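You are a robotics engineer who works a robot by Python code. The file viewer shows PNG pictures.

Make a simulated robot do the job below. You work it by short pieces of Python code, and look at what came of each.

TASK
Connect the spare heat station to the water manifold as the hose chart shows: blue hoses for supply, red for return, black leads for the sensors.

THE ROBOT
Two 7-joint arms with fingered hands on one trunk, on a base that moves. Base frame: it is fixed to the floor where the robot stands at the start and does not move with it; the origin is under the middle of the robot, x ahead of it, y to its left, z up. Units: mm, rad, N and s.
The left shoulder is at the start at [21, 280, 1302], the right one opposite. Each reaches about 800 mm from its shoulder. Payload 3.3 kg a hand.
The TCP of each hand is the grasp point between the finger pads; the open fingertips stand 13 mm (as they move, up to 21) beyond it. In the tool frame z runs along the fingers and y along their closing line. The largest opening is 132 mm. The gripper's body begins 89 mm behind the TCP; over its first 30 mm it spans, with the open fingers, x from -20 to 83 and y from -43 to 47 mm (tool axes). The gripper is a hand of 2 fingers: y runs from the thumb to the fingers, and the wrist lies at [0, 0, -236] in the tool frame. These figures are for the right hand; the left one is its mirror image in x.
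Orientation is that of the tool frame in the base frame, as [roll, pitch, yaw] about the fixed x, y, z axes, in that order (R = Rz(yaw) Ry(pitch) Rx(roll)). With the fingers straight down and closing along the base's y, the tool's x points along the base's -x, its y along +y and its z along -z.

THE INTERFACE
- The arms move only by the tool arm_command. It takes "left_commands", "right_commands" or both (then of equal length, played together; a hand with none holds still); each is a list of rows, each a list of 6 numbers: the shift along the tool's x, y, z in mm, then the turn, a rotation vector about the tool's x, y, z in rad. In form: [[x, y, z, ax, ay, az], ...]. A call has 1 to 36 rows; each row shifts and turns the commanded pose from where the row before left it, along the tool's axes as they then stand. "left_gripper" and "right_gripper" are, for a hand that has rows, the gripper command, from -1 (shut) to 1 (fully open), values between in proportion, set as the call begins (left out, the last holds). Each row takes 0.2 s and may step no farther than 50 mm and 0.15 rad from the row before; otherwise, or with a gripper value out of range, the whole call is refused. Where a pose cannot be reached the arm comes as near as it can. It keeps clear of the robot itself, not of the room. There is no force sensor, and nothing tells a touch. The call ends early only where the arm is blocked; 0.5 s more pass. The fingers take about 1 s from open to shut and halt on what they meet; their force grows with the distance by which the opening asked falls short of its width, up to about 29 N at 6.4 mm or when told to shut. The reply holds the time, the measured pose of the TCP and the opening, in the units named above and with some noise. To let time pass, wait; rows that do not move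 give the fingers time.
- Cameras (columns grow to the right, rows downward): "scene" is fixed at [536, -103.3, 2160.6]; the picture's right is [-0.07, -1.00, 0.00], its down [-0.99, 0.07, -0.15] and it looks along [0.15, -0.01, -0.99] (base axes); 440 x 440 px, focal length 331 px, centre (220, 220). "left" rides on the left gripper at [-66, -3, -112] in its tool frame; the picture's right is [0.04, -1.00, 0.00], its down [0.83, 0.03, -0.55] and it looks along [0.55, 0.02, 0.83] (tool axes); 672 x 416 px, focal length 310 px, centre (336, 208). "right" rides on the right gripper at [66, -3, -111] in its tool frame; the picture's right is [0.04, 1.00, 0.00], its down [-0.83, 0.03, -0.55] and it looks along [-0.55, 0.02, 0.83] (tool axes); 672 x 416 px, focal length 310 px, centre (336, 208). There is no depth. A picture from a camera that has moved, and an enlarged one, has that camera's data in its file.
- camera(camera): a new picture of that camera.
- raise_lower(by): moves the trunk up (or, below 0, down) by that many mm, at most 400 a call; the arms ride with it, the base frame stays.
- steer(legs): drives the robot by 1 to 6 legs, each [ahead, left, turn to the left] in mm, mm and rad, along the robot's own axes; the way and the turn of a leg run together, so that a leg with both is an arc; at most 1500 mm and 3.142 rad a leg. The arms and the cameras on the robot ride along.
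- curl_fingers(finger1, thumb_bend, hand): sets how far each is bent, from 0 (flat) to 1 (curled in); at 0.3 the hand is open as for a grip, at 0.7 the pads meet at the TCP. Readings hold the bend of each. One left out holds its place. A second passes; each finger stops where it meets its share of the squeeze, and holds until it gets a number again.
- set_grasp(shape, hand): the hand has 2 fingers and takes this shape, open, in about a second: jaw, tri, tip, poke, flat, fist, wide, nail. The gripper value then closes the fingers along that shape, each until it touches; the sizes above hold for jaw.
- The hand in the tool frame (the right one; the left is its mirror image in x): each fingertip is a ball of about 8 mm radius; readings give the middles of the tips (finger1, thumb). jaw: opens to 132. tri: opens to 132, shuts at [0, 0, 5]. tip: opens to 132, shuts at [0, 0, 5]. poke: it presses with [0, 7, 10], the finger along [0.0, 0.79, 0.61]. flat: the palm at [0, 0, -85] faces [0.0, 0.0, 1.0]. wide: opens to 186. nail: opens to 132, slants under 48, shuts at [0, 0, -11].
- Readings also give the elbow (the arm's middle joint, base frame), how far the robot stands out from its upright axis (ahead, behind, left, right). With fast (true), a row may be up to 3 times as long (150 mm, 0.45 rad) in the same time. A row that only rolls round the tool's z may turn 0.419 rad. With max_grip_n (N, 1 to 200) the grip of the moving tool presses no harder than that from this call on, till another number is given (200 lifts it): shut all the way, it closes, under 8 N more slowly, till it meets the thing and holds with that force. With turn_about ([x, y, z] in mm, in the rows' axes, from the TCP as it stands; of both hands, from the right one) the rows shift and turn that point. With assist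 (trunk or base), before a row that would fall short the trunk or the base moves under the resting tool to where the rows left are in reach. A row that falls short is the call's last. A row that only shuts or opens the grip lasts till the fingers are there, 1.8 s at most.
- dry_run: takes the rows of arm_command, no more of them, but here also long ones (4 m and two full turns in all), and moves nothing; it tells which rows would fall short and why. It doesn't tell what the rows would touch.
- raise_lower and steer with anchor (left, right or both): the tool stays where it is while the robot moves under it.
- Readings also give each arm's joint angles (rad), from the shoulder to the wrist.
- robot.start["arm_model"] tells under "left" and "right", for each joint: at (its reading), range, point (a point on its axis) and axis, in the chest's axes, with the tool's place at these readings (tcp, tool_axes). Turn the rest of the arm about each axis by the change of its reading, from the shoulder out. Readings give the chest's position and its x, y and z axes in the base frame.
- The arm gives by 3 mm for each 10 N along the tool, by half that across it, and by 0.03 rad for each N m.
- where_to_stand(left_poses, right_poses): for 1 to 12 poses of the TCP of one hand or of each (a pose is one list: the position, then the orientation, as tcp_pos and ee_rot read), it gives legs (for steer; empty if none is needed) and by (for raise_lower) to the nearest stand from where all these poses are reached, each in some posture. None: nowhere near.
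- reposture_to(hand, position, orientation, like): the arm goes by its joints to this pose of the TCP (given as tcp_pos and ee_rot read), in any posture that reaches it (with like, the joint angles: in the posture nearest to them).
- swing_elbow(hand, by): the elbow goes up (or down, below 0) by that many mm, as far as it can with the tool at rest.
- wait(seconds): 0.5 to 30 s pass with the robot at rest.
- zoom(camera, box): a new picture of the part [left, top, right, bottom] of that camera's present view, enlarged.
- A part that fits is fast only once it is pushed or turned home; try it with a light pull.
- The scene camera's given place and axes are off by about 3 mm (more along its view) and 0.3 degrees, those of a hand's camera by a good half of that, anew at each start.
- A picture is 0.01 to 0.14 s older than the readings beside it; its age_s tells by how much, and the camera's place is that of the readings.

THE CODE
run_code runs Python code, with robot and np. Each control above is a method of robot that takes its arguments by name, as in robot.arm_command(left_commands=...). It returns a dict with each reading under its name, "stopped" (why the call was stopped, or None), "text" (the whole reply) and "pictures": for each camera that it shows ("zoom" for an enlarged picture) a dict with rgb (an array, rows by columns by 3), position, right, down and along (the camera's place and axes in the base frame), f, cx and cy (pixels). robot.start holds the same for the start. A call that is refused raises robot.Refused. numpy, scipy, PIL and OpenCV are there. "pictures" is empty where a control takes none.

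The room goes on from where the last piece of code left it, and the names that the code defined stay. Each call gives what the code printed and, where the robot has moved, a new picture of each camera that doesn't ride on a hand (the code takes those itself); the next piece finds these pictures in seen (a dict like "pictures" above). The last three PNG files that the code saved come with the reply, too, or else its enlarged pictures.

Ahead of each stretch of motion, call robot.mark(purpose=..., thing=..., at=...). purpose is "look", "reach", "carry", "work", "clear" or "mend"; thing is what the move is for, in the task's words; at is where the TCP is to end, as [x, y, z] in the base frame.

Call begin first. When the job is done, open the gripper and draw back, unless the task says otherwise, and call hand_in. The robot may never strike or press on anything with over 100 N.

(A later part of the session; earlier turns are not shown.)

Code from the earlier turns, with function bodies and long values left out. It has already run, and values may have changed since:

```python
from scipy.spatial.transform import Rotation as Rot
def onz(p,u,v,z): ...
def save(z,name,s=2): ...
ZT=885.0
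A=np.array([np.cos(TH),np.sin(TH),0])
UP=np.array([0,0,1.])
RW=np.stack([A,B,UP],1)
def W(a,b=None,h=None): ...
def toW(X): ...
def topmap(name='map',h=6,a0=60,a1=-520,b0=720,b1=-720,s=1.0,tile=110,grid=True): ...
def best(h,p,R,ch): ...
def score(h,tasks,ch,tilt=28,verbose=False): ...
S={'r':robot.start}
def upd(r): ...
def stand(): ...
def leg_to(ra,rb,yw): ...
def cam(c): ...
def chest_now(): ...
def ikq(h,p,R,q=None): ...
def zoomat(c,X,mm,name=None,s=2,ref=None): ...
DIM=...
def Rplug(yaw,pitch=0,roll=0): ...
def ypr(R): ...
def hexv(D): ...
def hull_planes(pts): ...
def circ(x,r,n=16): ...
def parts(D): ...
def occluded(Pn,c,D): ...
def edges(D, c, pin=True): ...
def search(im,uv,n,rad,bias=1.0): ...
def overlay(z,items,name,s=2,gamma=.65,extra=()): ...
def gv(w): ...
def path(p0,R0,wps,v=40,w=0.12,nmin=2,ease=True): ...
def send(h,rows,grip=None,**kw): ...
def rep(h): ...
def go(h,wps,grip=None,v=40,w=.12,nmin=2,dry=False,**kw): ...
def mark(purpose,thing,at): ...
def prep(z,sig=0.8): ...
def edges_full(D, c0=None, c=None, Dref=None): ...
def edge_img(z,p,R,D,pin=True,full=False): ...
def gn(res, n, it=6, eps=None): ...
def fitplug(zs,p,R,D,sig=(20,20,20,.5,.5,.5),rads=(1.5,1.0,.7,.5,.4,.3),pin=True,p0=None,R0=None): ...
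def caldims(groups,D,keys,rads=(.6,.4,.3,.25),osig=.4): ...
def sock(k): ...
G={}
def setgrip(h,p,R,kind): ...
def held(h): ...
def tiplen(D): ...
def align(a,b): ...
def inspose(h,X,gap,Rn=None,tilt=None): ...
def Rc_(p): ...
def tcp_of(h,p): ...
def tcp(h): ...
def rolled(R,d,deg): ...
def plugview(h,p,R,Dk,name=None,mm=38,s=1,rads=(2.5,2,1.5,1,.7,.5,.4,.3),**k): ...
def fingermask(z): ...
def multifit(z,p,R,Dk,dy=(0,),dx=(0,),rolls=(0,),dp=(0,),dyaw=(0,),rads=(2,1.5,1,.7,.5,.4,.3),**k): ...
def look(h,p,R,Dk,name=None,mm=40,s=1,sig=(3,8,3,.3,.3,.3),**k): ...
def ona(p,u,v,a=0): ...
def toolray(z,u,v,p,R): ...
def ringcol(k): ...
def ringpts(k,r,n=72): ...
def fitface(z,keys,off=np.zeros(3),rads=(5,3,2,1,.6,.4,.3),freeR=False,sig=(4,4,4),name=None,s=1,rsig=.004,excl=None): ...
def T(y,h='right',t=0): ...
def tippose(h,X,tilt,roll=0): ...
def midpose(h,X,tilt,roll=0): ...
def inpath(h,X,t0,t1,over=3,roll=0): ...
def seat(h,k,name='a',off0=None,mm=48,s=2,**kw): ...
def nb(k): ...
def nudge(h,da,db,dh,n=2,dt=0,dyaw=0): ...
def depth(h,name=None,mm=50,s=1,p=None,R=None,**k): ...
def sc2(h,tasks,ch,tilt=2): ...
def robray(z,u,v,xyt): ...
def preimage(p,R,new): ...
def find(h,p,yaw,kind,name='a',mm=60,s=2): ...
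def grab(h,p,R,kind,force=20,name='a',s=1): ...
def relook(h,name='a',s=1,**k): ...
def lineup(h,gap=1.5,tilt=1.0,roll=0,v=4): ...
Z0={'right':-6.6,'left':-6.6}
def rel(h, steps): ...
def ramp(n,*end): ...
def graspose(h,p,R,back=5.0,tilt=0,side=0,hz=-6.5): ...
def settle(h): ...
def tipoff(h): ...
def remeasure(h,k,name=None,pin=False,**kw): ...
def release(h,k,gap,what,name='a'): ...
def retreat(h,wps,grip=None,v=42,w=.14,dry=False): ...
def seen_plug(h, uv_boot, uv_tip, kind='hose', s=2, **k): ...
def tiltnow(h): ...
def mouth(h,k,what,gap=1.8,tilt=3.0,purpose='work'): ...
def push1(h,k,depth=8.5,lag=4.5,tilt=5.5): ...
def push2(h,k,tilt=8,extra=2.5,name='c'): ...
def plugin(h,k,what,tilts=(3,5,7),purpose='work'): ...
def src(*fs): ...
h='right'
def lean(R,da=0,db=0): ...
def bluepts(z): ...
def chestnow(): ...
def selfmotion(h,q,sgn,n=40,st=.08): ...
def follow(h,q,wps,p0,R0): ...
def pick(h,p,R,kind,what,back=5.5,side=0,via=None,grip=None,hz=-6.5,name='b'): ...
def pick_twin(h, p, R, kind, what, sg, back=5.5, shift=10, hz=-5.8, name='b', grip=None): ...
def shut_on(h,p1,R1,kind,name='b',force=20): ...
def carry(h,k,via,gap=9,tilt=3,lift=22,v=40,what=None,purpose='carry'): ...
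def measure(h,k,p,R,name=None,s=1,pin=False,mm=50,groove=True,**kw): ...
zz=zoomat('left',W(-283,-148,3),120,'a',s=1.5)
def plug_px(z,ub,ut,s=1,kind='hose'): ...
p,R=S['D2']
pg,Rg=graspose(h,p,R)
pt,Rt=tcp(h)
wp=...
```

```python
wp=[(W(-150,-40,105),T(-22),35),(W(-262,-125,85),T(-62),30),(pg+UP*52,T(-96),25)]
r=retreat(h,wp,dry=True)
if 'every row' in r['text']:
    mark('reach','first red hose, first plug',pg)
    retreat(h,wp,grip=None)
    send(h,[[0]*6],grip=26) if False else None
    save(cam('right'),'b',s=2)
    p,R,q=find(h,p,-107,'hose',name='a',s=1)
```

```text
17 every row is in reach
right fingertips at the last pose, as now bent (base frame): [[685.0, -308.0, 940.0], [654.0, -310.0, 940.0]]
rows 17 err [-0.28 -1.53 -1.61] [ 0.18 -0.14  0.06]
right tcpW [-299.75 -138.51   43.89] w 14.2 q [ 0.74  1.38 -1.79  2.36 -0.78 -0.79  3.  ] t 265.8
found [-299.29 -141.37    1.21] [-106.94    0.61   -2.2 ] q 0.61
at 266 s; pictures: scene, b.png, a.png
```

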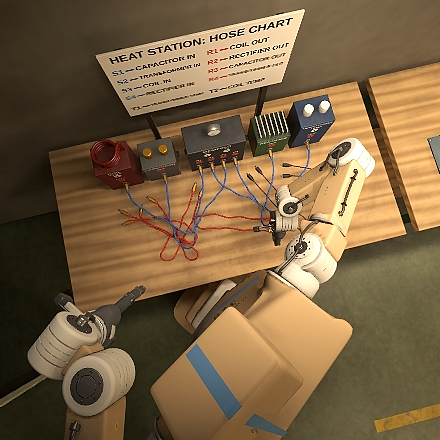

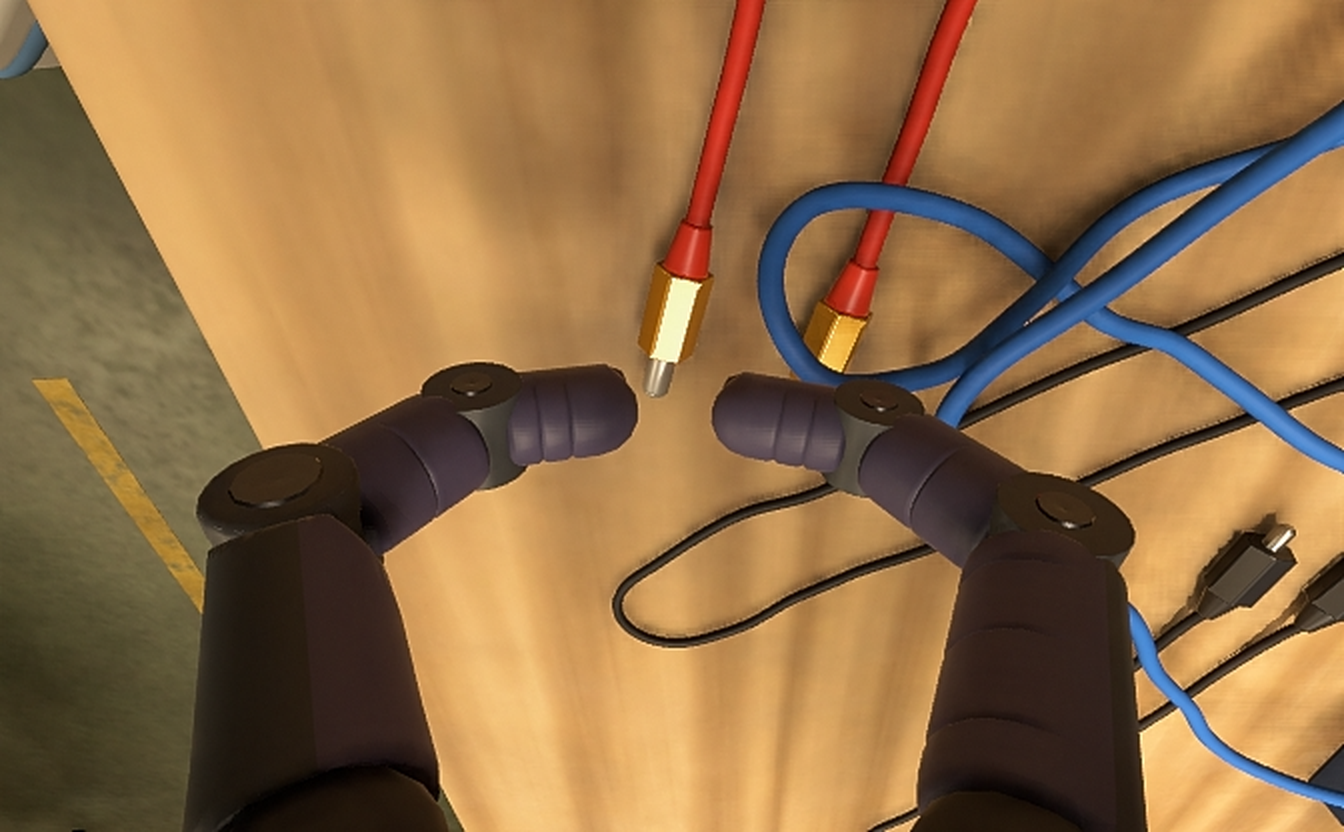

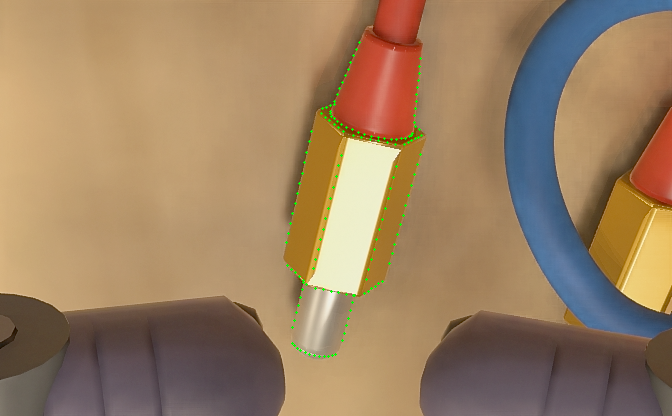

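```python
def pick_twin(h,p,R,kind,what,sg,back=5.5,shift=13,yaw=None,name='b',grip=None,dz=-10.0,top=15):
    yp=ypr(R)[0];yaw=yp if yaw is None else yaw;hp=toW(p)[2];Rg=T(yaw,h)
    def g(side,dz_):
        c=p+Rplug(yp)@[-back,0,0]+Rplug(yaw)@[0,side,0];c[2]=ZT+hp+dz_;return c-Rg@[0,-.5,0]
    pg=g(sg*shift,dz);mark('reach',what,pg)
    wps=[(g(sg*1.5,top),Rg,16),(g(sg*2.5,0),Rg,8),(g(sg*shift*.75,dz*.65),Rg,6),(pg,Rg,4)]
    go(h,wps,grip=grip)
    pt,Rt=tcp(h);l=Rt.T@(p-pt);l[1]=-sg*5*(1 if h=='right' else -1)
    p1,R1,q=look(h,pt+Rt@l,R,DIM[kind],name,mm=52,dy=(-3,0,3),dyaw=(-12,-4,4,12));l=Rt.T@(p1-pt);S['pre']=(p1,R1)
    if l[2]>-8.0 or q<.35:
        print('CHECK height');return None
    return shut_on(h,p1,R1,kind,name)
def shut_on(h,p1,R1,kind,name='b',force=20):
    pt,Rt=tcp(h);l=Rt.T@(p1-pt);dy=float(np.clip(l[1]+.5,-2.5,2.5))
    send(h,[[0,dy/2,0,0,0,0]]*2+[[0]*6]*2,grip=0,max_grip_n=force)
    pt,Rt=tcp(h);l=Rt.T@(p1-pt);l[1]=-0.5;Rm=Rot.from_matrix(np.array([R1,Rt@T(0,h).T@Rplug(0)])).mean().as_matrix()
    p,R,q=look(h,pt+Rt@l,Rm,DIM[kind],name,s=1,mm=48,dy=(-1.5,1.5),dyaw=(-4,4),rolls=(0,20,-20));setgrip(h,p,R,kind);rep(h)
    return p,R,q
res=pick_twin(h,p,R,'hose','first red hose, first plug',-1,shift=16,yaw=-97,grip=26)
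save(cam(h),'a',s=1)
```

```text
rows 9 err [ 2.66 -0.84  4.07] [-0.04 -0.87  0.38]
right tcpW [-310.42 -135.06   -4.72] w 28.1 q [ 0.68  1.25 -1.92  2.2  -0.51 -0.84  2.86] t 268.1
plug [-304.27 -140.93    2.88] [-109.97    0.45    2.97] q 0.61 in tool [-5.12  6.89 -7.5 ]
CHECK height
at 268 s; pictures: scene, b.png, a.png
```

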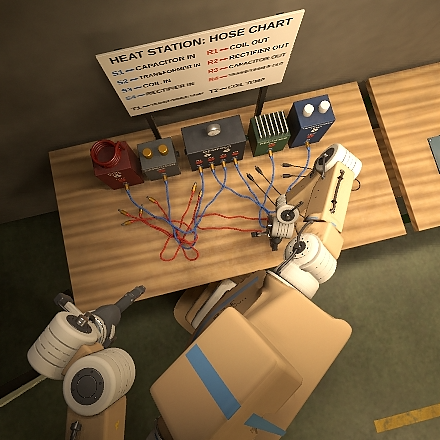

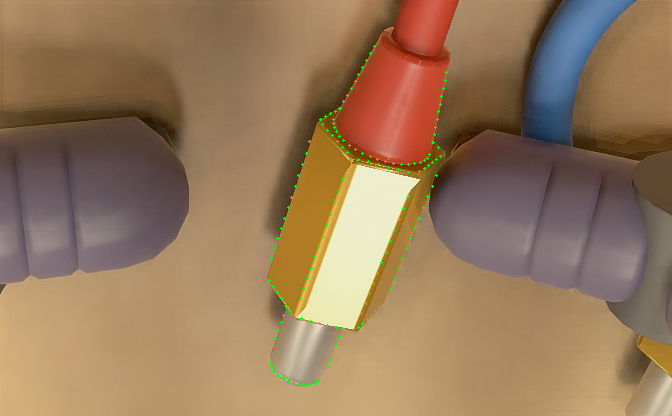

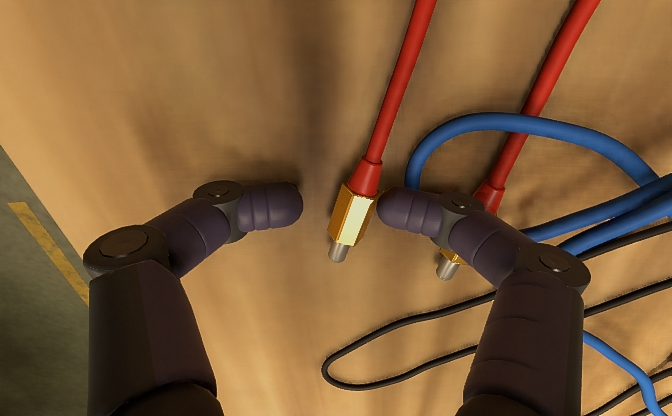

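```python
p1,R1=S['pre']
send(h,[[0,-.7,0,0,0,0]]*2+[[0]*6]*2,grip=0,max_grip_n=20)
pt,Rt=tcp(h);l=Rt.T@(p1-pt);l[1]=-0.5
p,R,q=look(h,pt+Rt@l,Rplug(-101),DIM['hose'],'b',s=1,mm=48,dy=(-1.5,1.5),dyaw=(-5,0,5),rolls=(0,20,-20));setgrip(h,p,R,'hose');rep(h)
save(cam(h),'a',s=1)
```

```text
plug [-314.72 -139.16    3.77] [-101.16    2.19  -14.94] q 0.24 in tool [-5.22  0.04 -9.41]
right tcpW [-314.09 -133.97   -5.64] w 16.2 q [ 0.67  1.24 -1.92  2.2  -0.5  -0.84  2.86] t 272.1
at 272 s; pictures: scene, b.png, a.png
```

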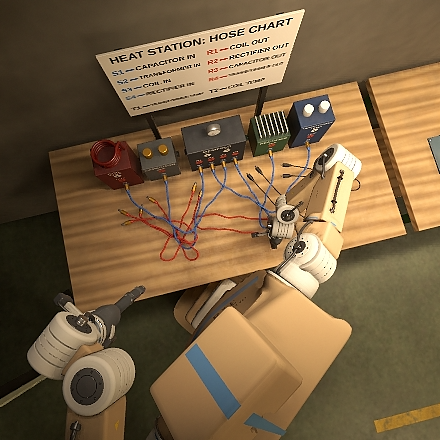

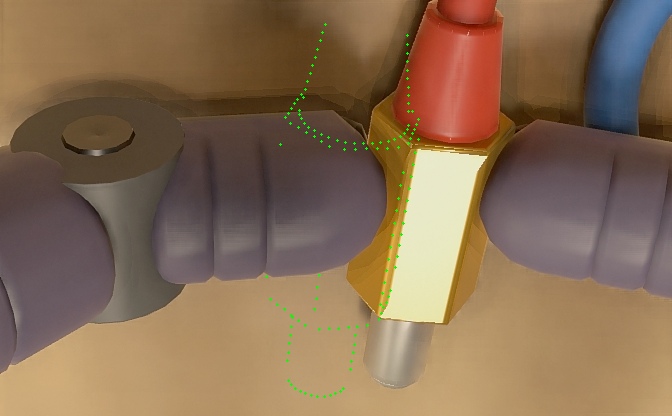

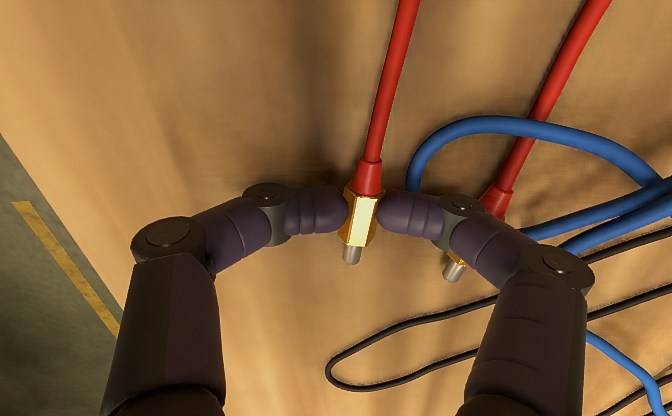

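```python
pt,Rt=tcp(h);print(S['r']['right_fingertips'])
p,R,q=look(h,pt+Rt@[-5.2,8.5,-9],Rplug(-104),DIM['hose'],None,s=1,mm=48,dy=(-1.5,1.5),dyaw=(-4,4),rolls=(0,))
send(h,[[0,-1.5,-1.5,0,0,0],[0,-1.0,-1.5,0,0,0],[0,0,-1,0,0,0],[0]*6],grip=0,max_grip_n=20)
ft=np.array(S['r']['right_fingertips']);print(ft);pt,Rt=tcp(h)
p,R,q=look(h,pt+Rt@[-5.2,ft[:,1].mean()+.5,-9],Rplug(-101),DIM['hose'],'b',s=1,mm=48,dy=(-1.5,1.5),dyaw=(-4,4),rolls=(0,20,-20));setgrip(h,p,R,'hose');rep(h)
```

```text
[[0.4, 22.3, -13.1], [-0.3, -4.0, -14.8]]
plug [-305.01 -139.5     3.49] [-101.02   -2.46    2.74] q 0.42 in tool [-4.43  9.73 -9.06]
[[  0.4  21.6 -12.2]
 [ -0.4  -4.  -12. ]]
plug [-309.46 -140.27    3.13] [-99.31  -1.86  -5.51] q 0.45 in tool [-4.26  9.17 -7.32]
right tcpW [-318.04 -134.97   -4.22] w 13.6 q [ 0.67  1.24 -1.92  2.21 -0.52 -0.85  2.87] t 273.4
at 273 s; pictures: scene, b.png
```

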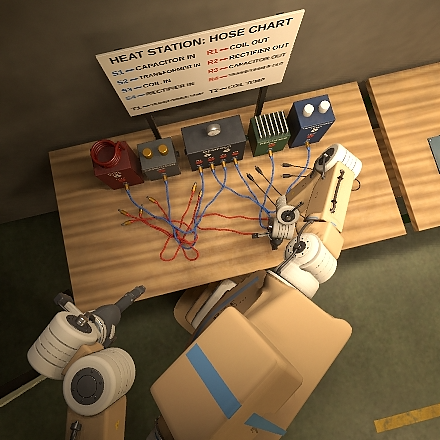

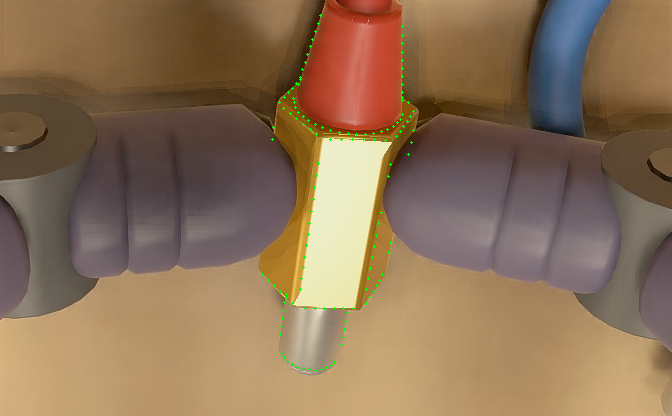

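```python
pt,Rt=tcp(h);mark('mend','first red hose, first plug',pt+Rt@[0,-14,4])
send(h,[[0,-2,-5,0,0,0],[0,-10,-2,0,0,0],[0,-10,2.5,0,0,0],[0,-3,3.5,0,0,0]])
pt,Rt=tcp(h);ft=np.array(S['r']['right_fingertips'])
p,R,q=look(h,pt+Rt@[-4.3,ft[:,1].mean()+.5,-7],Rplug(-99),DIM['hose'],'b',s=1,mm=48,dy=(-1.5,1.5),dyaw=(-4,4),rolls=(0,20,-20));rep(h)
save(cam(h),'a',s=1)
```

```text
plug [-334.28 -137.38    3.65] [-97.35  -0.06   2.83] q 0.54 in tool [-4.38  9.39 -6.64]
right tcpW [-343.09 -131.94   -3.  ] w 10.3 q [ 0.62  1.21 -1.94  2.25 -0.46 -0.94  2.87] t 274.7
at 275 s; pictures: scene, b.png, a.png
```

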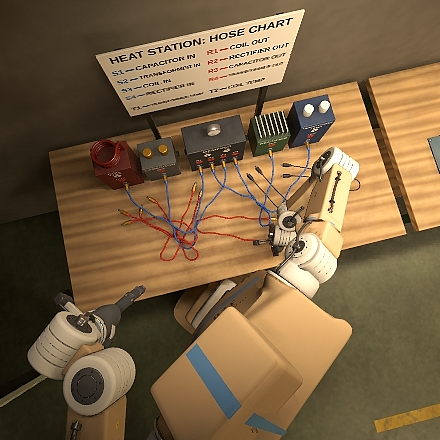

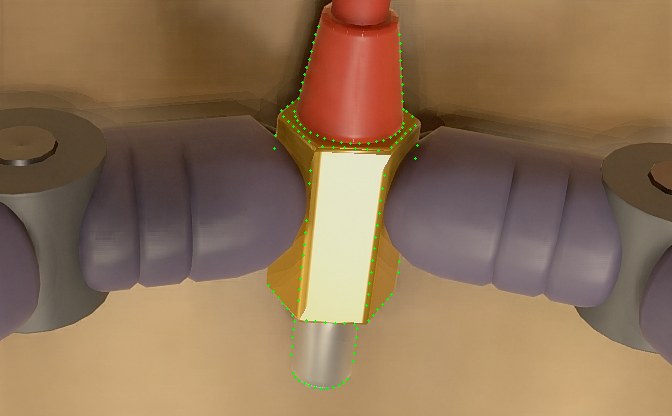

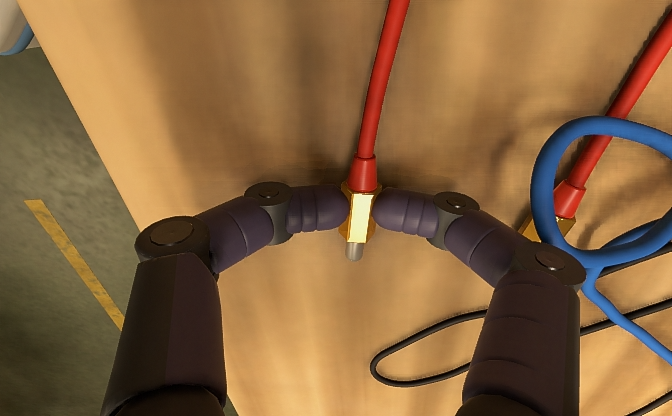

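```python
send(h,[[0,2.5,0,0,0,0],[0.5,5.0,2,0,0,0],[0.6,2.2,2.6,0,0,0]],grip=26)
p1,R1,q=look(h,p,R,DIM['hose'],'a',mm=48,dy=(-2,0,2));pt,Rt=tcp(h);l=Rt.T@(p1-pt)
if l[2]<-8.5: res=shut_on(h,p1,R1,'hose')
```

```text
plug [-334.6  -138.72   -0.74] [-98.68  -1.24  25.14] q 0.28 in tool [-8.24  0.49 -7.22]
at 277 s; pictures: scene, a.png
```

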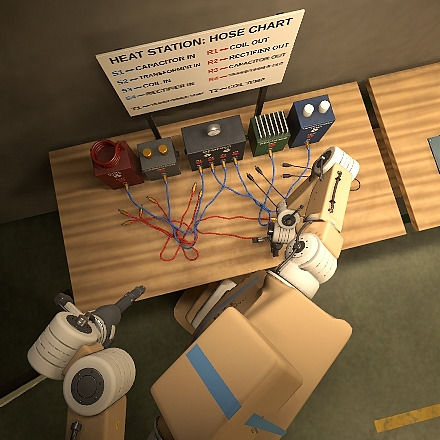

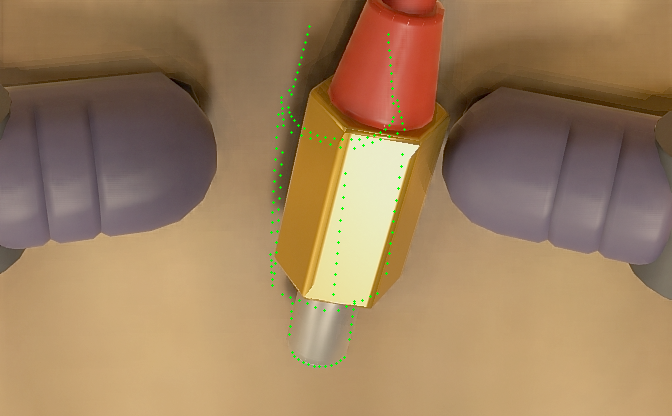

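```python
pt,Rt=tcp(h)
p1,R1,q=look(h,pt+Rt@[-6.5,3.5,-11],Rplug(-110),DIM['hose'],'a',mm=48,dy=(-1.5,0,1.5),dyaw=(-3,3));l=Rt.T@(p1-pt);rep(h)
if l[2]<-8.5 and q>.45: res=shut_on(h,p1,R1,'hose')
```

```text
plug [-331.56 -135.81    2.52] [-105.5    -1.56   -1.78] q 0.47 in tool [ -4.99   3.18 -10.48]
right tcpW [-334.12 -130.48   -7.96] w 24.7 q [ 0.63  1.21 -1.93  2.22 -0.47 -0.9   2.86] t 276.5
plug [-333.69 -137.97    1.22] [-100.02   -8.42   23.32] q 0.4 in tool [-5.45 -1.92 -7.67]
right tcpW [-331.14 -132.78   -6.44] w 10.8 q [ 0.63  1.22 -1.93  2.21 -0.48 -0.89  2.86] t 277.8
at 278 s; pictures: scene, a.png, b.png
```

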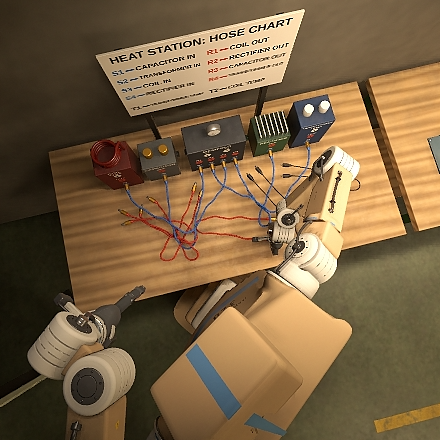

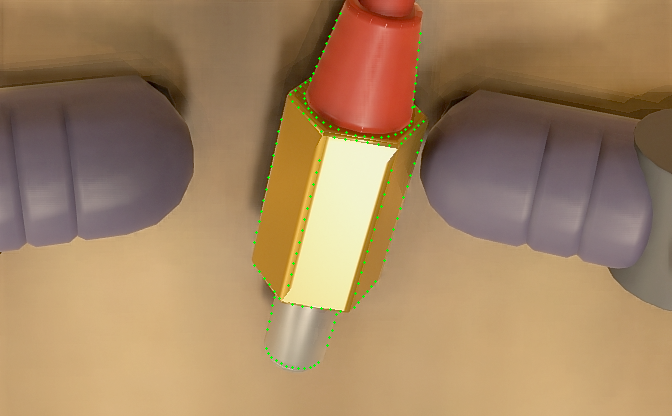

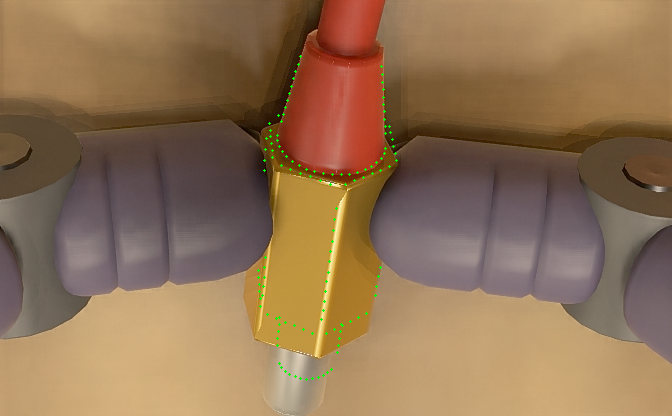

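```python
pt,Rt=tcp(h)
p,R,q=look(h,pt+Rt@[-5.5,-2,-12],Rplug(-104)@Rot.from_euler('x',20,degrees=True).as_matrix(),DIM['hose'],'b',s=1.5,mm=56,dy=(-1,1),dx=(0,2),dyaw=(-3,3),dp=(0,10,20));setgrip(h,p,R,'hose');print(S['r']['right_fingertips'])
```

```text
plug [-334.26 -137.41    5.17] [-102.09    0.03   16.  ] q 0.63 in tool [ -4.96  -2.56 -11.61]
[[0.0, 9.7, -12.9], [-0.4, -15.3, -11.9]]
at 278 s; pictures: b.png
```

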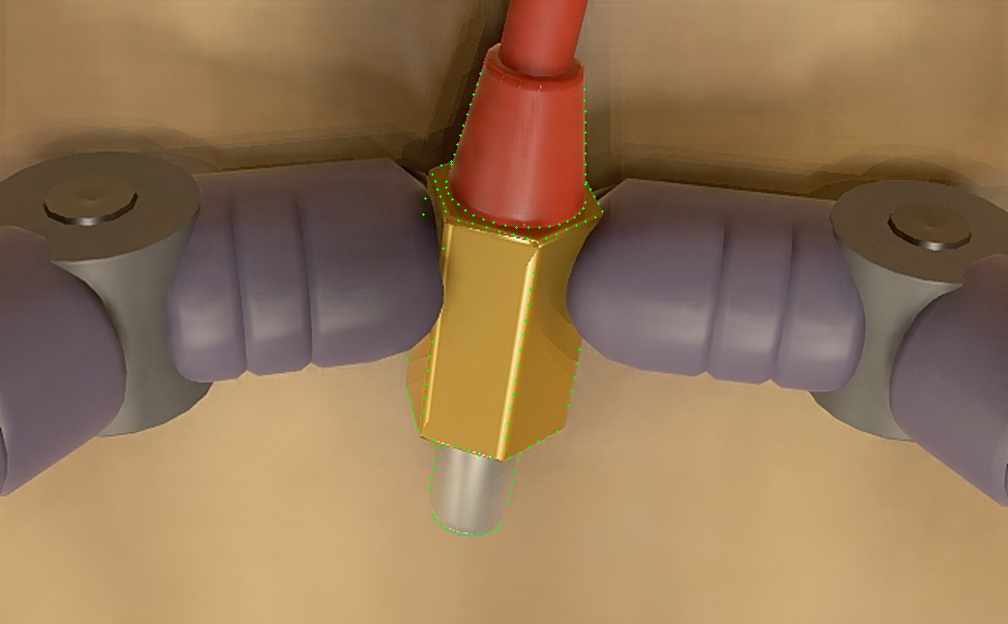

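```python
def settle(h):
    g=G[h];g['p']=np.array([g['p'][0],g['p'][1],Z0[h]]);g['R']=T(0,h).T@Rplug(0)
k='trOUT'
res=carry(h,k,[(W(-333,-150,22),T(-92),12),(W(-310,-240,65),T(-72),35),(W(-215,-345,108),T(-32,h,1),35)],lift=0,tilt=2.5,what='first red hose to TRANSFORMER OUT');print(Z0)
```

```text
20 every row is in reach
right fingertips at the last pose, as now bent (base frame): [[968.0, -467.0, 977.0], [972.0, -492.0, 976.0]]
rows 20 err [-0.69 -0.25 -1.18] [-0.18  0.07 -0.19]
right tcpW [ -35.15 -357.39   78.88] w 9.2 q [ 0.52  1.55 -1.23  1.11 -0.87  0.25  0.33] t 282.8
plug [ -30.28 -359.35   89.59] [-4.12  4.66 19.88] q 0.56 in tool [ -5.33  -1.98 -10.49]
fingers [[0.0, 9.7, -12.9], [0.1, -14.8, -11.9]]
face trOUT off [ 3.01  0.89 -3.12] rot [ 0.11 -0.07 -0.02] Ro 12.6 n 100 inl 1.0
plug [ -30.57 -359.37   90.05] [-4.11  2.97 19.94] q 0.51 in tool [ -5.06  -2.   -10.96]
>> tip-hole [-7.71 -1.6  -0.84] ypr [-4.11  2.97 19.94] hexfront [-21.31  -0.63  -1.55] gap(on axis) 22.7 x in tool -5.31
{'right': -10.488591138292067, 'left': -6.6}
at 283 s; pictures: scene, a.png
```

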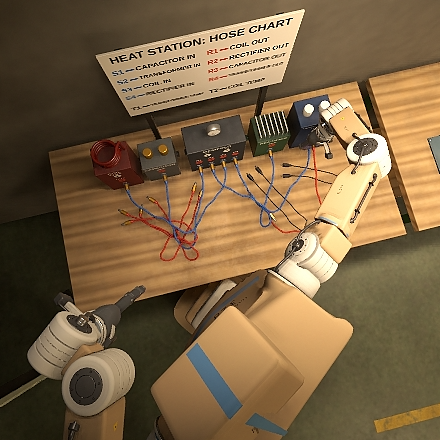

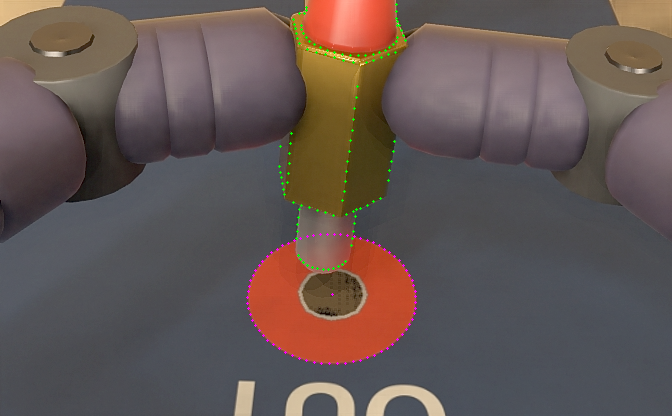

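```python
ok=plugin(h,k,'first red hose into TRANSFORMER OUT',tilts=(2,3.5,5));print(ok)
```

```text
face trOUT off [ 4.32  1.29 -4.12] rot [ 0.04 -0.02 -0.03] Ro 12.6 n 108 inl 0.99
plug [ -23.95 -358.84   91.11] [-0.04  2.68 20.36] q 0.45 in tool [ -4.78  -2.02 -11.47]
>> tip-hole [-2.02  0.39  0.66] ypr [-0.04  2.68 20.36] hexfront [-15.66   0.4    0.03] gap(on axis) 15.63 x in tool -5.33
tilt 1.9
face trOUT off [ 3.82  1.47 -3.06] rot [ 0.08 -0.03 -0.01] Ro 12.6 n 131 inl 0.99
plug [ -13.97 -359.52   92.77] [ 1.31 -1.48 19.3 ] q 0.54 in tool [ -3.79  -1.53 -10.97]
>> tip-hole [ 8.31  0.13 -0.35] ypr [ 1.31 -1.48 19.3 ] hexfront [-5.34 -0.19  0.  ] gap(on axis) 5.34 x in tool -4.17
lag 4.7 tilt 2.9
face trOUT off [ 3.04 -0.8  -2.77] rot [ 0.    0.02 -0.05] Ro 12.6 n 127 inl 1.0
plug [  -8.73 -361.52   91.62] [ 0.68  2.99 19.08] q 0.66 in tool [-3.92 -1.35 -9.16]
>> tip-hole [13.9   0.08  0.74] ypr [ 0.68  2.99 19.08] hexfront [ 0.26 -0.08  0.03] gap(on axis) -0.29 x in tool -3.91
lag 6.9 tilt 4.9
right tcpW [ -11.92 -360.44   82.15] w 7.8 q [ 0.57  1.48 -1.19  0.96 -0.91  0.26  0.17] t 286.1
True
at 286 s; pictures: scene, a.png, b.png, c.png
```

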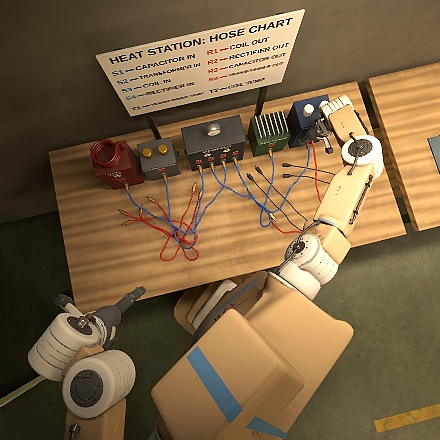

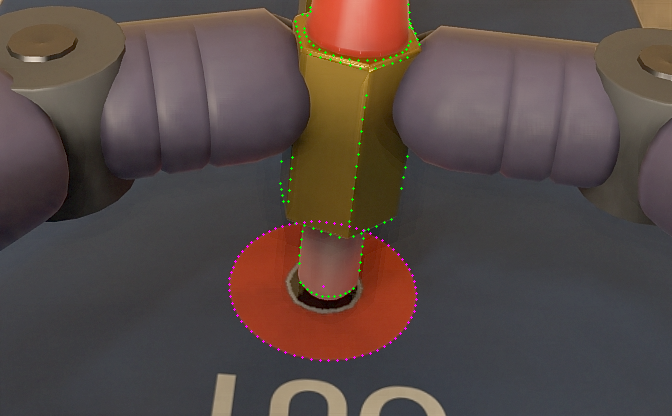

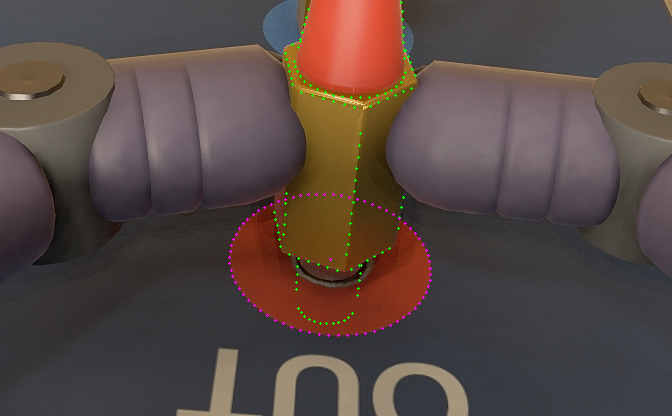

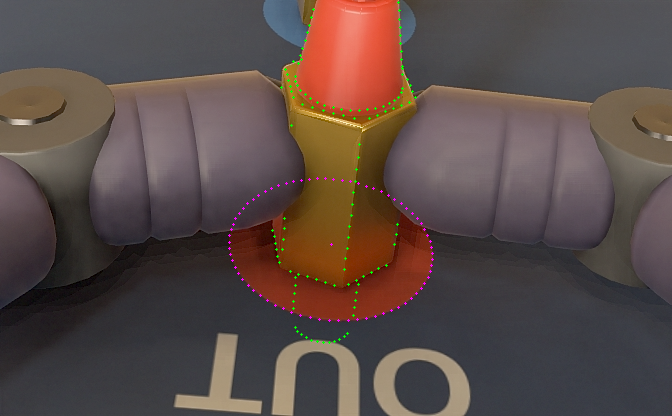

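```python
mark('work','first red hose at TRANSFORMER OUT, light pull',S['X']-A*18)
send(h,rel(h,ramp(3,-(S['lag']+5.5),0,-0.5,0,0)))
measure(h,k,*S['plug'],name='a',groove=False,dx=(0,-1,-2));rep(h)
```

```text
face trOUT off [ 3.25  0.74 -2.42] rot [ 0.03  0.02 -0.05] Ro 12.6 n 131 inl 0.98
plug [  -9.07 -359.7    92.51] [-0.    0.89 18.84] q 0.65 in tool [-4.57 -1.8  -9.75]
>> tip-hole [13.38  0.05  0.32] ypr [-0.    0.89 18.84] hexfront [-0.28  0.05  0.11] gap(on axis) 0.17 x in tool -4.57
right tcpW [ -12.78 -358.21   82.35] w 7.5 q [ 0.52  1.54 -1.2   1.08 -0.83  0.25  0.25] t 287.0
at 287 s; pictures: scene, a.png
```

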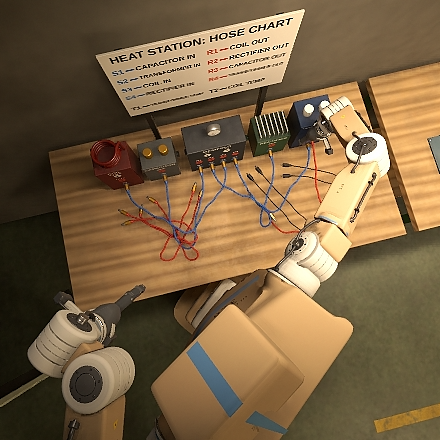

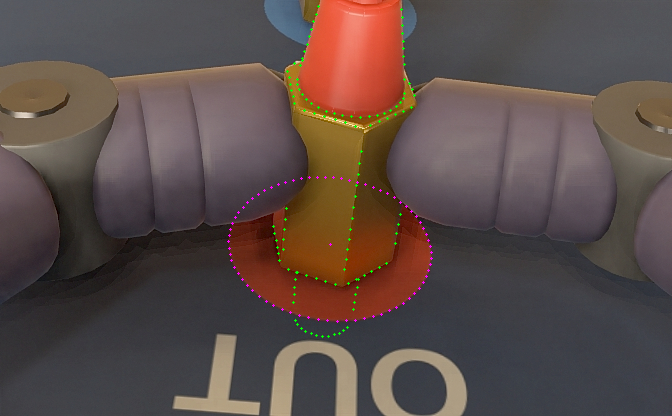

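```python
send(h,rel(h,ramp(2,-2.5,0,0,0,0)))
measure(h,k,*S['plug'],name='a',groove=False,dx=(0,-1,-2,-3));rep(h)
```

```text
face trOUT off [ 3.25  0.86 -2.72] rot [ 0.12 -0.09  0.02] Ro 12.6 n 133 inl 0.99
plug [ -11.17 -359.72   92.88] [ 0.37 -1.07 18.69] q 0.54 in tool [ -4.62  -2.   -10.01]
>> tip-hole [11.28  0.09  0.11] ypr [ 0.37 -1.07 18.69] hexfront [-2.37  0.    0.37] gap(on axis) 2.02 x in tool -4.62
right tcpW [ -14.89 -358.     82.45] w 7.1 q [ 0.51  1.55 -1.21  1.1  -0.81  0.25  0.27] t 287.8
at 288 s; pictures: scene, a.png
```

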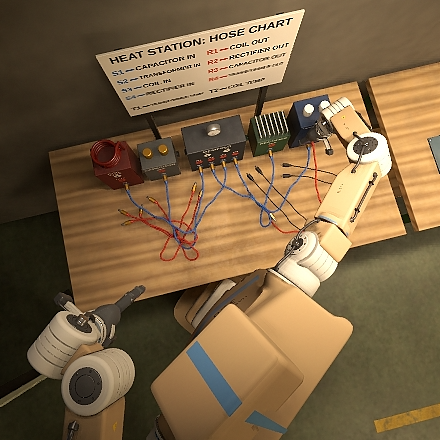

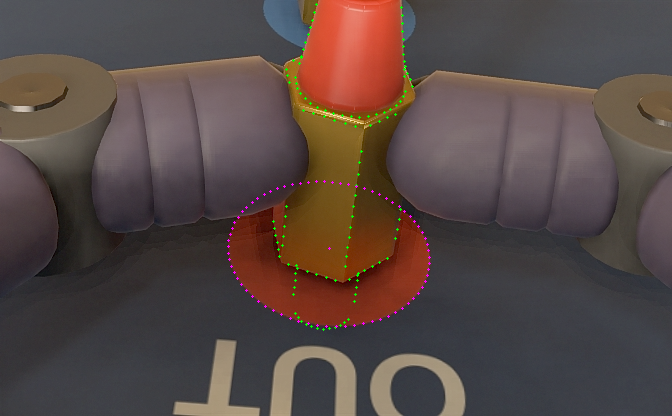

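```python
mark('work','first red hose into TRANSFORMER OUT',S['X']-A*16)
send(h,rel(h,[(6,0,0,0,0),(11,-.5,0,0,0),(14,-.8,.3,0,0),(15.8,-.8,.3,0,0)]))
measure(h,k,*S['plug'],name='b',groove=False,dx=(0,1.5,3));rep(h)
if S['gap']<.4:
    S['lag']=7
    release(h,k,26,'first red hose at TRANSFORMER OUT')
    topmap('map');z=zoomat('left',W(-247,-120,3),330,'b',s=1.5)
```

```text
face trOUT off [ 2.74 -0.1  -4.04] rot [ 0.06 -0.04 -0.05] Ro 12.6 n 132 inl 1.0
plug [ -10.22 -361.03   91.32] [ 1.27 -0.36 18.18] q 0.58 in tool [ -3.06  -1.55 -10.68]
>> tip-hole [12.74  0.13  0.2 ] ypr [ 1.27 -0.36 18.18] hexfront [-0.91 -0.17  0.28] gap(on axis) 0.64 x in tool -3.06
right tcpW [ -12.4 -359.7   80.4] w 7.4 q [ 0.56  1.49 -1.19  0.97 -0.9   0.25  0.17] t 288.9
at 289 s; pictures: scene, b.png
```

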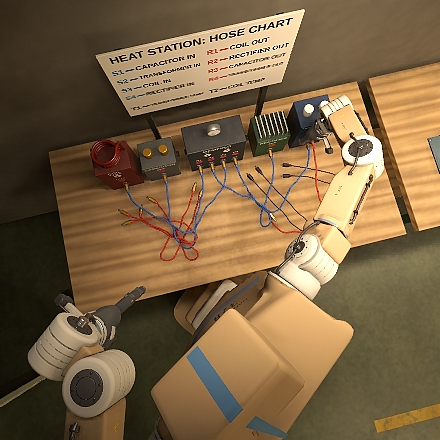

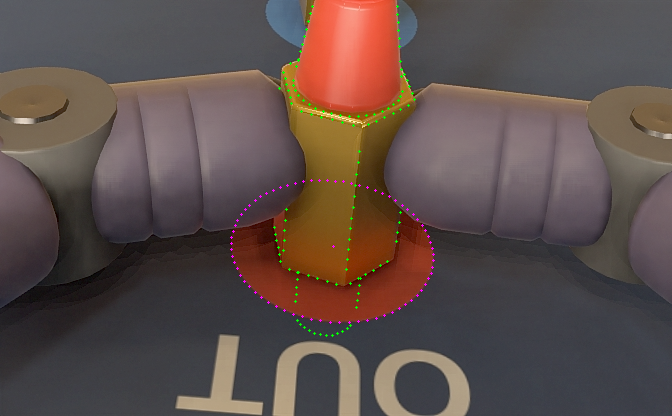

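```python
send(h,rel(h,ramp(2,2.0,.4,0,0,0)))
measure(h,k,*S['plug'],name='c',groove=False,dx=(0,1));rep(h)
if S['gap']<.45:
    S['lag']=7.5
    release(h,k,26,'first red hose at TRANSFORMER OUT')
    topmap('map');z=zoomat('left',W(-247,-120,3),330,'b',s=1.5)
```

```text
face trOUT off [ 2.91  0.31 -3.41] rot [ 0.07  0.   -0.05] Ro 12.6 n 128 inl 1.0
plug [  -9.93 -360.62   92.25] [ 1.18 -1.28 18.58] q 0.55 in tool [ -2.26  -1.37 -10.85]
>> tip-hole [12.86  0.1   0.09] ypr [ 1.18 -1.28 18.58] hexfront [-0.79 -0.18  0.39] gap(on axis) 0.43 x in tool -2.26
right tcpW [ -11.3  -359.42   81.23] w 7.4 q [ 0.57  1.47 -1.19  0.95 -0.92  0.25  0.16] t 289.6
face trOUT off [ 2.26  0.92 -3.33] rot [-0.02  0.01 -0.04] Ro 12.6 n 142 inl 1.0
plug [ -10.48 -359.76   92.15] [ 0.85 -1.04 19.31] q 0.58 in tool [ -0.64  -1.77 -11.8 ]
>> tip-hole [12.95  0.2   0.01] ypr [ 0.85 -1.04 19.31] hexfront [-0.7   0.    0.26] gap(on axis) 0.46 x in tool -0.64
right tcpW [ -10.1  -358.04   80.34] w 27.1 q [ 0.54  1.5  -1.19  1.01 -0.87  0.25  0.2 ] t 291.6
at 292 s; pictures: scene, a.png, map.png, b.png
```

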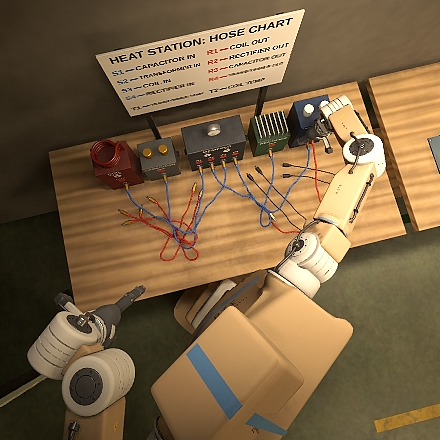

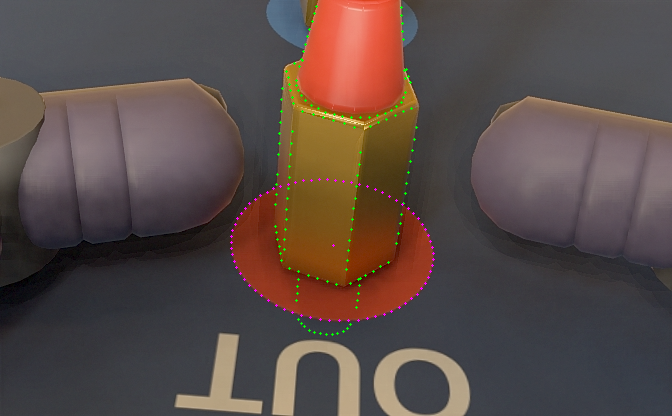

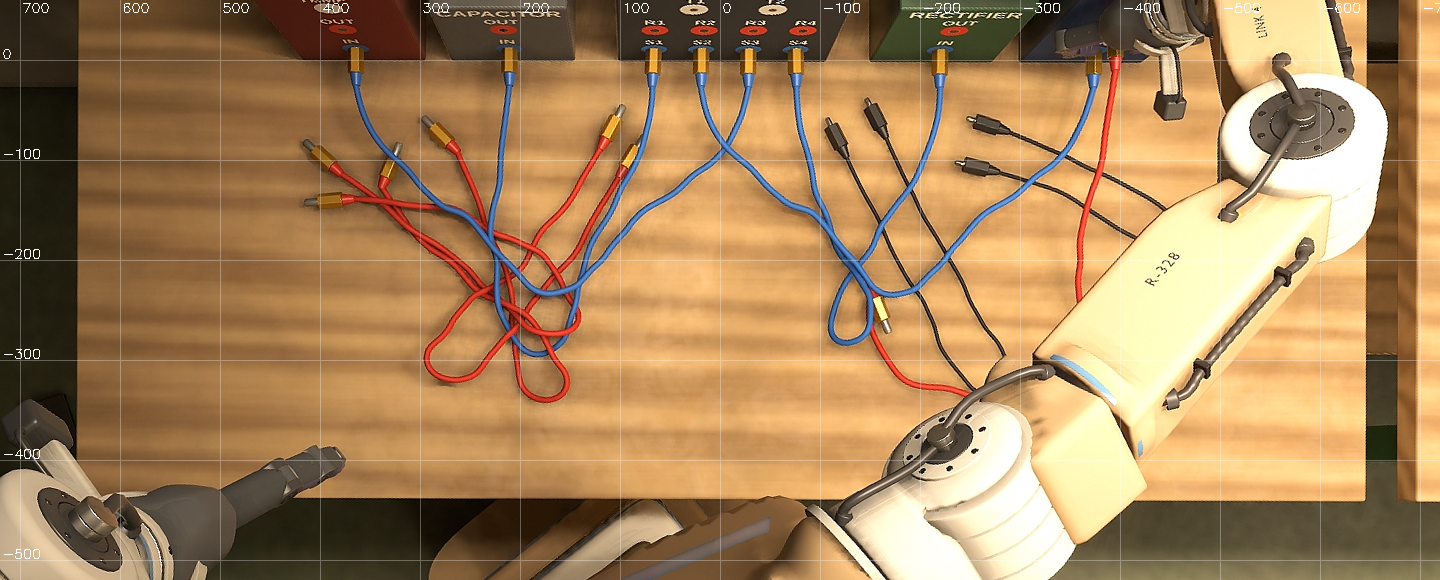

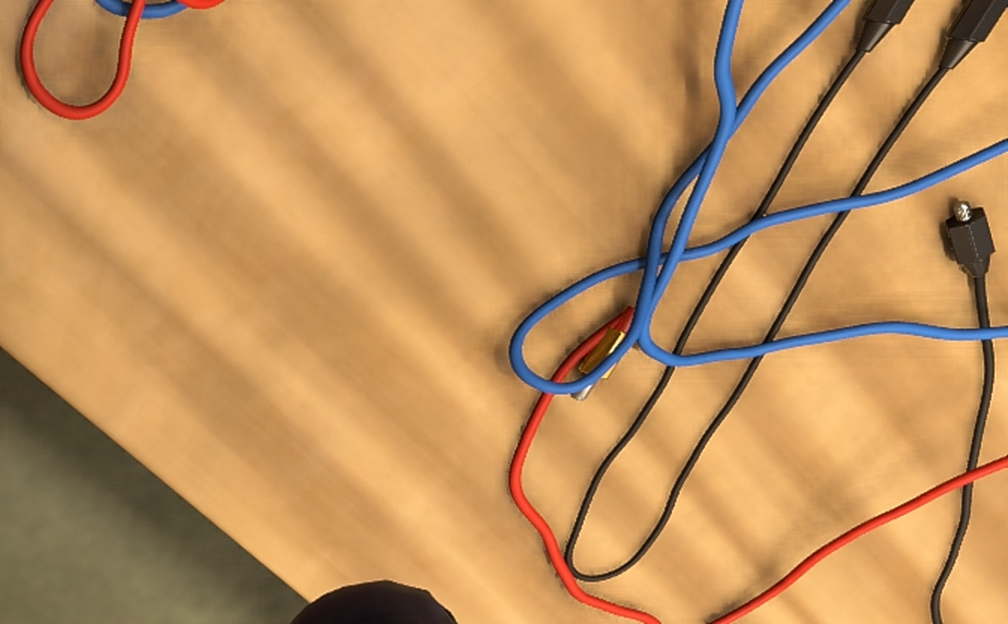

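```python
z=zoomat('left',W(-247,-120,3),330)
for uv in[(630,315),(600,335),(570,362),(545,400),(528,435),(517,470),(520,500),(545,530),(570,580)]: print(uv,toW(onz(z,uv[0]/1.5,uv[1]/1.5,ZT-1)))
pg=W(-303,-163,-8)
wp=[(W(-130,-300,135),T(8),35),(W(-250,-200,100),T(18),35),(pg+UP*55,T(25),25)]
r=retreat(h,wp,dry=True)
if 'every row' in r['text']:
    mark('mend','first red hose, free end',pg)
    retreat(h,wp);save(cam(h),'a',s=2)
```

```text
(630, 315) [-227.39 -152.73   -1.  ]
(600, 335) [-242.64 -149.41   -1.  ]
(570, 362) [-260.32 -149.45   -1.  ]
(545, 400) [-280.37 -157.21   -1.  ]
(528, 435) [-297.48 -167.35   -1.  ]
(517, 470) [-313.15 -180.6    -1.  ]
(520, 500) [-322.79 -198.13   -1.  ]
(545, 530) [-325.14 -226.62   -1.  ]
(570, 580) [-335.09 -267.87   -1.  ]
15 every row is in reach
right fingertips at the last pose, as now bent (base frame): [[661.0, -315.0, 942.0], [685.0, -350.0, 942.0]]
rows 15 err [ 1.65  1.69 -0.61] [-0.04  0.18  0.11]
right tcpW [-301.35 -161.31   46.39] w 27.1 q [ 0.39  1.47 -1.5   2.35 -0.66 -0.77  0.72] t 295.1
at 295 s; pictures: scene, a.png
```

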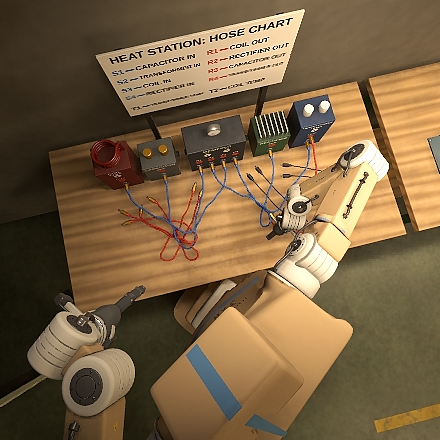

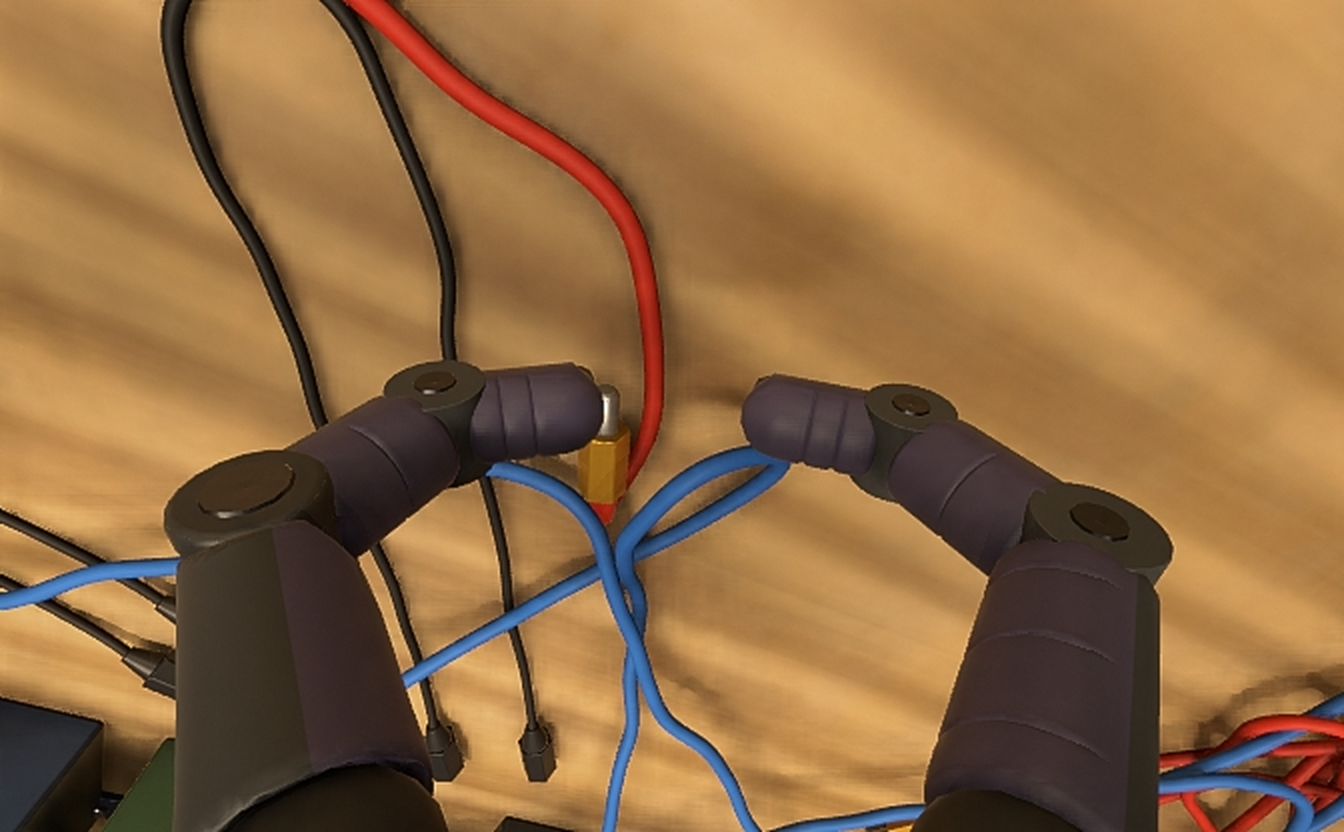

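```python
z=cam(h);a_=onz(z,646/2,290/2,ZT-2);b_=onz(z,653/2,370/2,ZT-2);c_=onz(z,628/2,225/2,ZT-2);print(toW(a_),toW(b_),toW(c_))
d=(b_-c_)@RW;yaw=np.degrees(np.arctan2(d[1],d[0]));print(yaw)
pg=a_.copy();pg[2]=ZT-8.3;Rg=T(yaw-3)
mark('mend','first red hose, free end',pg)
go(h,[(pg+UP*14,Rg,20),(pg,Rg,8)],grip=18)
send(h,[[0]*6],grip=0,max_grip_n=12);rep(h)
save(cam(h),'a',s=1.5)
pt,Rt=tcp(h)
wp=[(pt+RW@[-8,0,12],Rt,10),(W(-355,-150,30),lean(T(38),4),22),(W(-338,-90,76),lean(T(60),14),28),(W(-297,-25,94),lean(T(72),10),25),(W(-309,-60,55),lean(T(72),5),22),(W(-325,-103,6),T(72),18)]
r=go(h,wp,dry=True)
```

```text
[-298.83 -168.15   -2.  ] [-277.35 -155.34   -2.  ] [-312.59 -180.03   -2.  ]
35.0248970962417
rows 6 err [ 0.28 -0.95  1.77] [ 0.16 -0.18 -0.11]
right tcpW [-298.56 -169.1    -6.53] w 18.0 q [ 0.29  1.37 -1.55  2.14 -0.42 -0.73  0.39] t 296.7
right tcpW [-298.77 -168.92   -6.33] w 5.0 q [ 0.29  1.37 -1.55  2.14 -0.42 -0.73  0.39] t 297.4
19 every row is in reach
right fingertips at the last pose, as now bent (base frame): [[631.0, -277.0, 899.0], [650.0, -279.0, 899.0]]
at 297 s; pictures: scene, a.png
```

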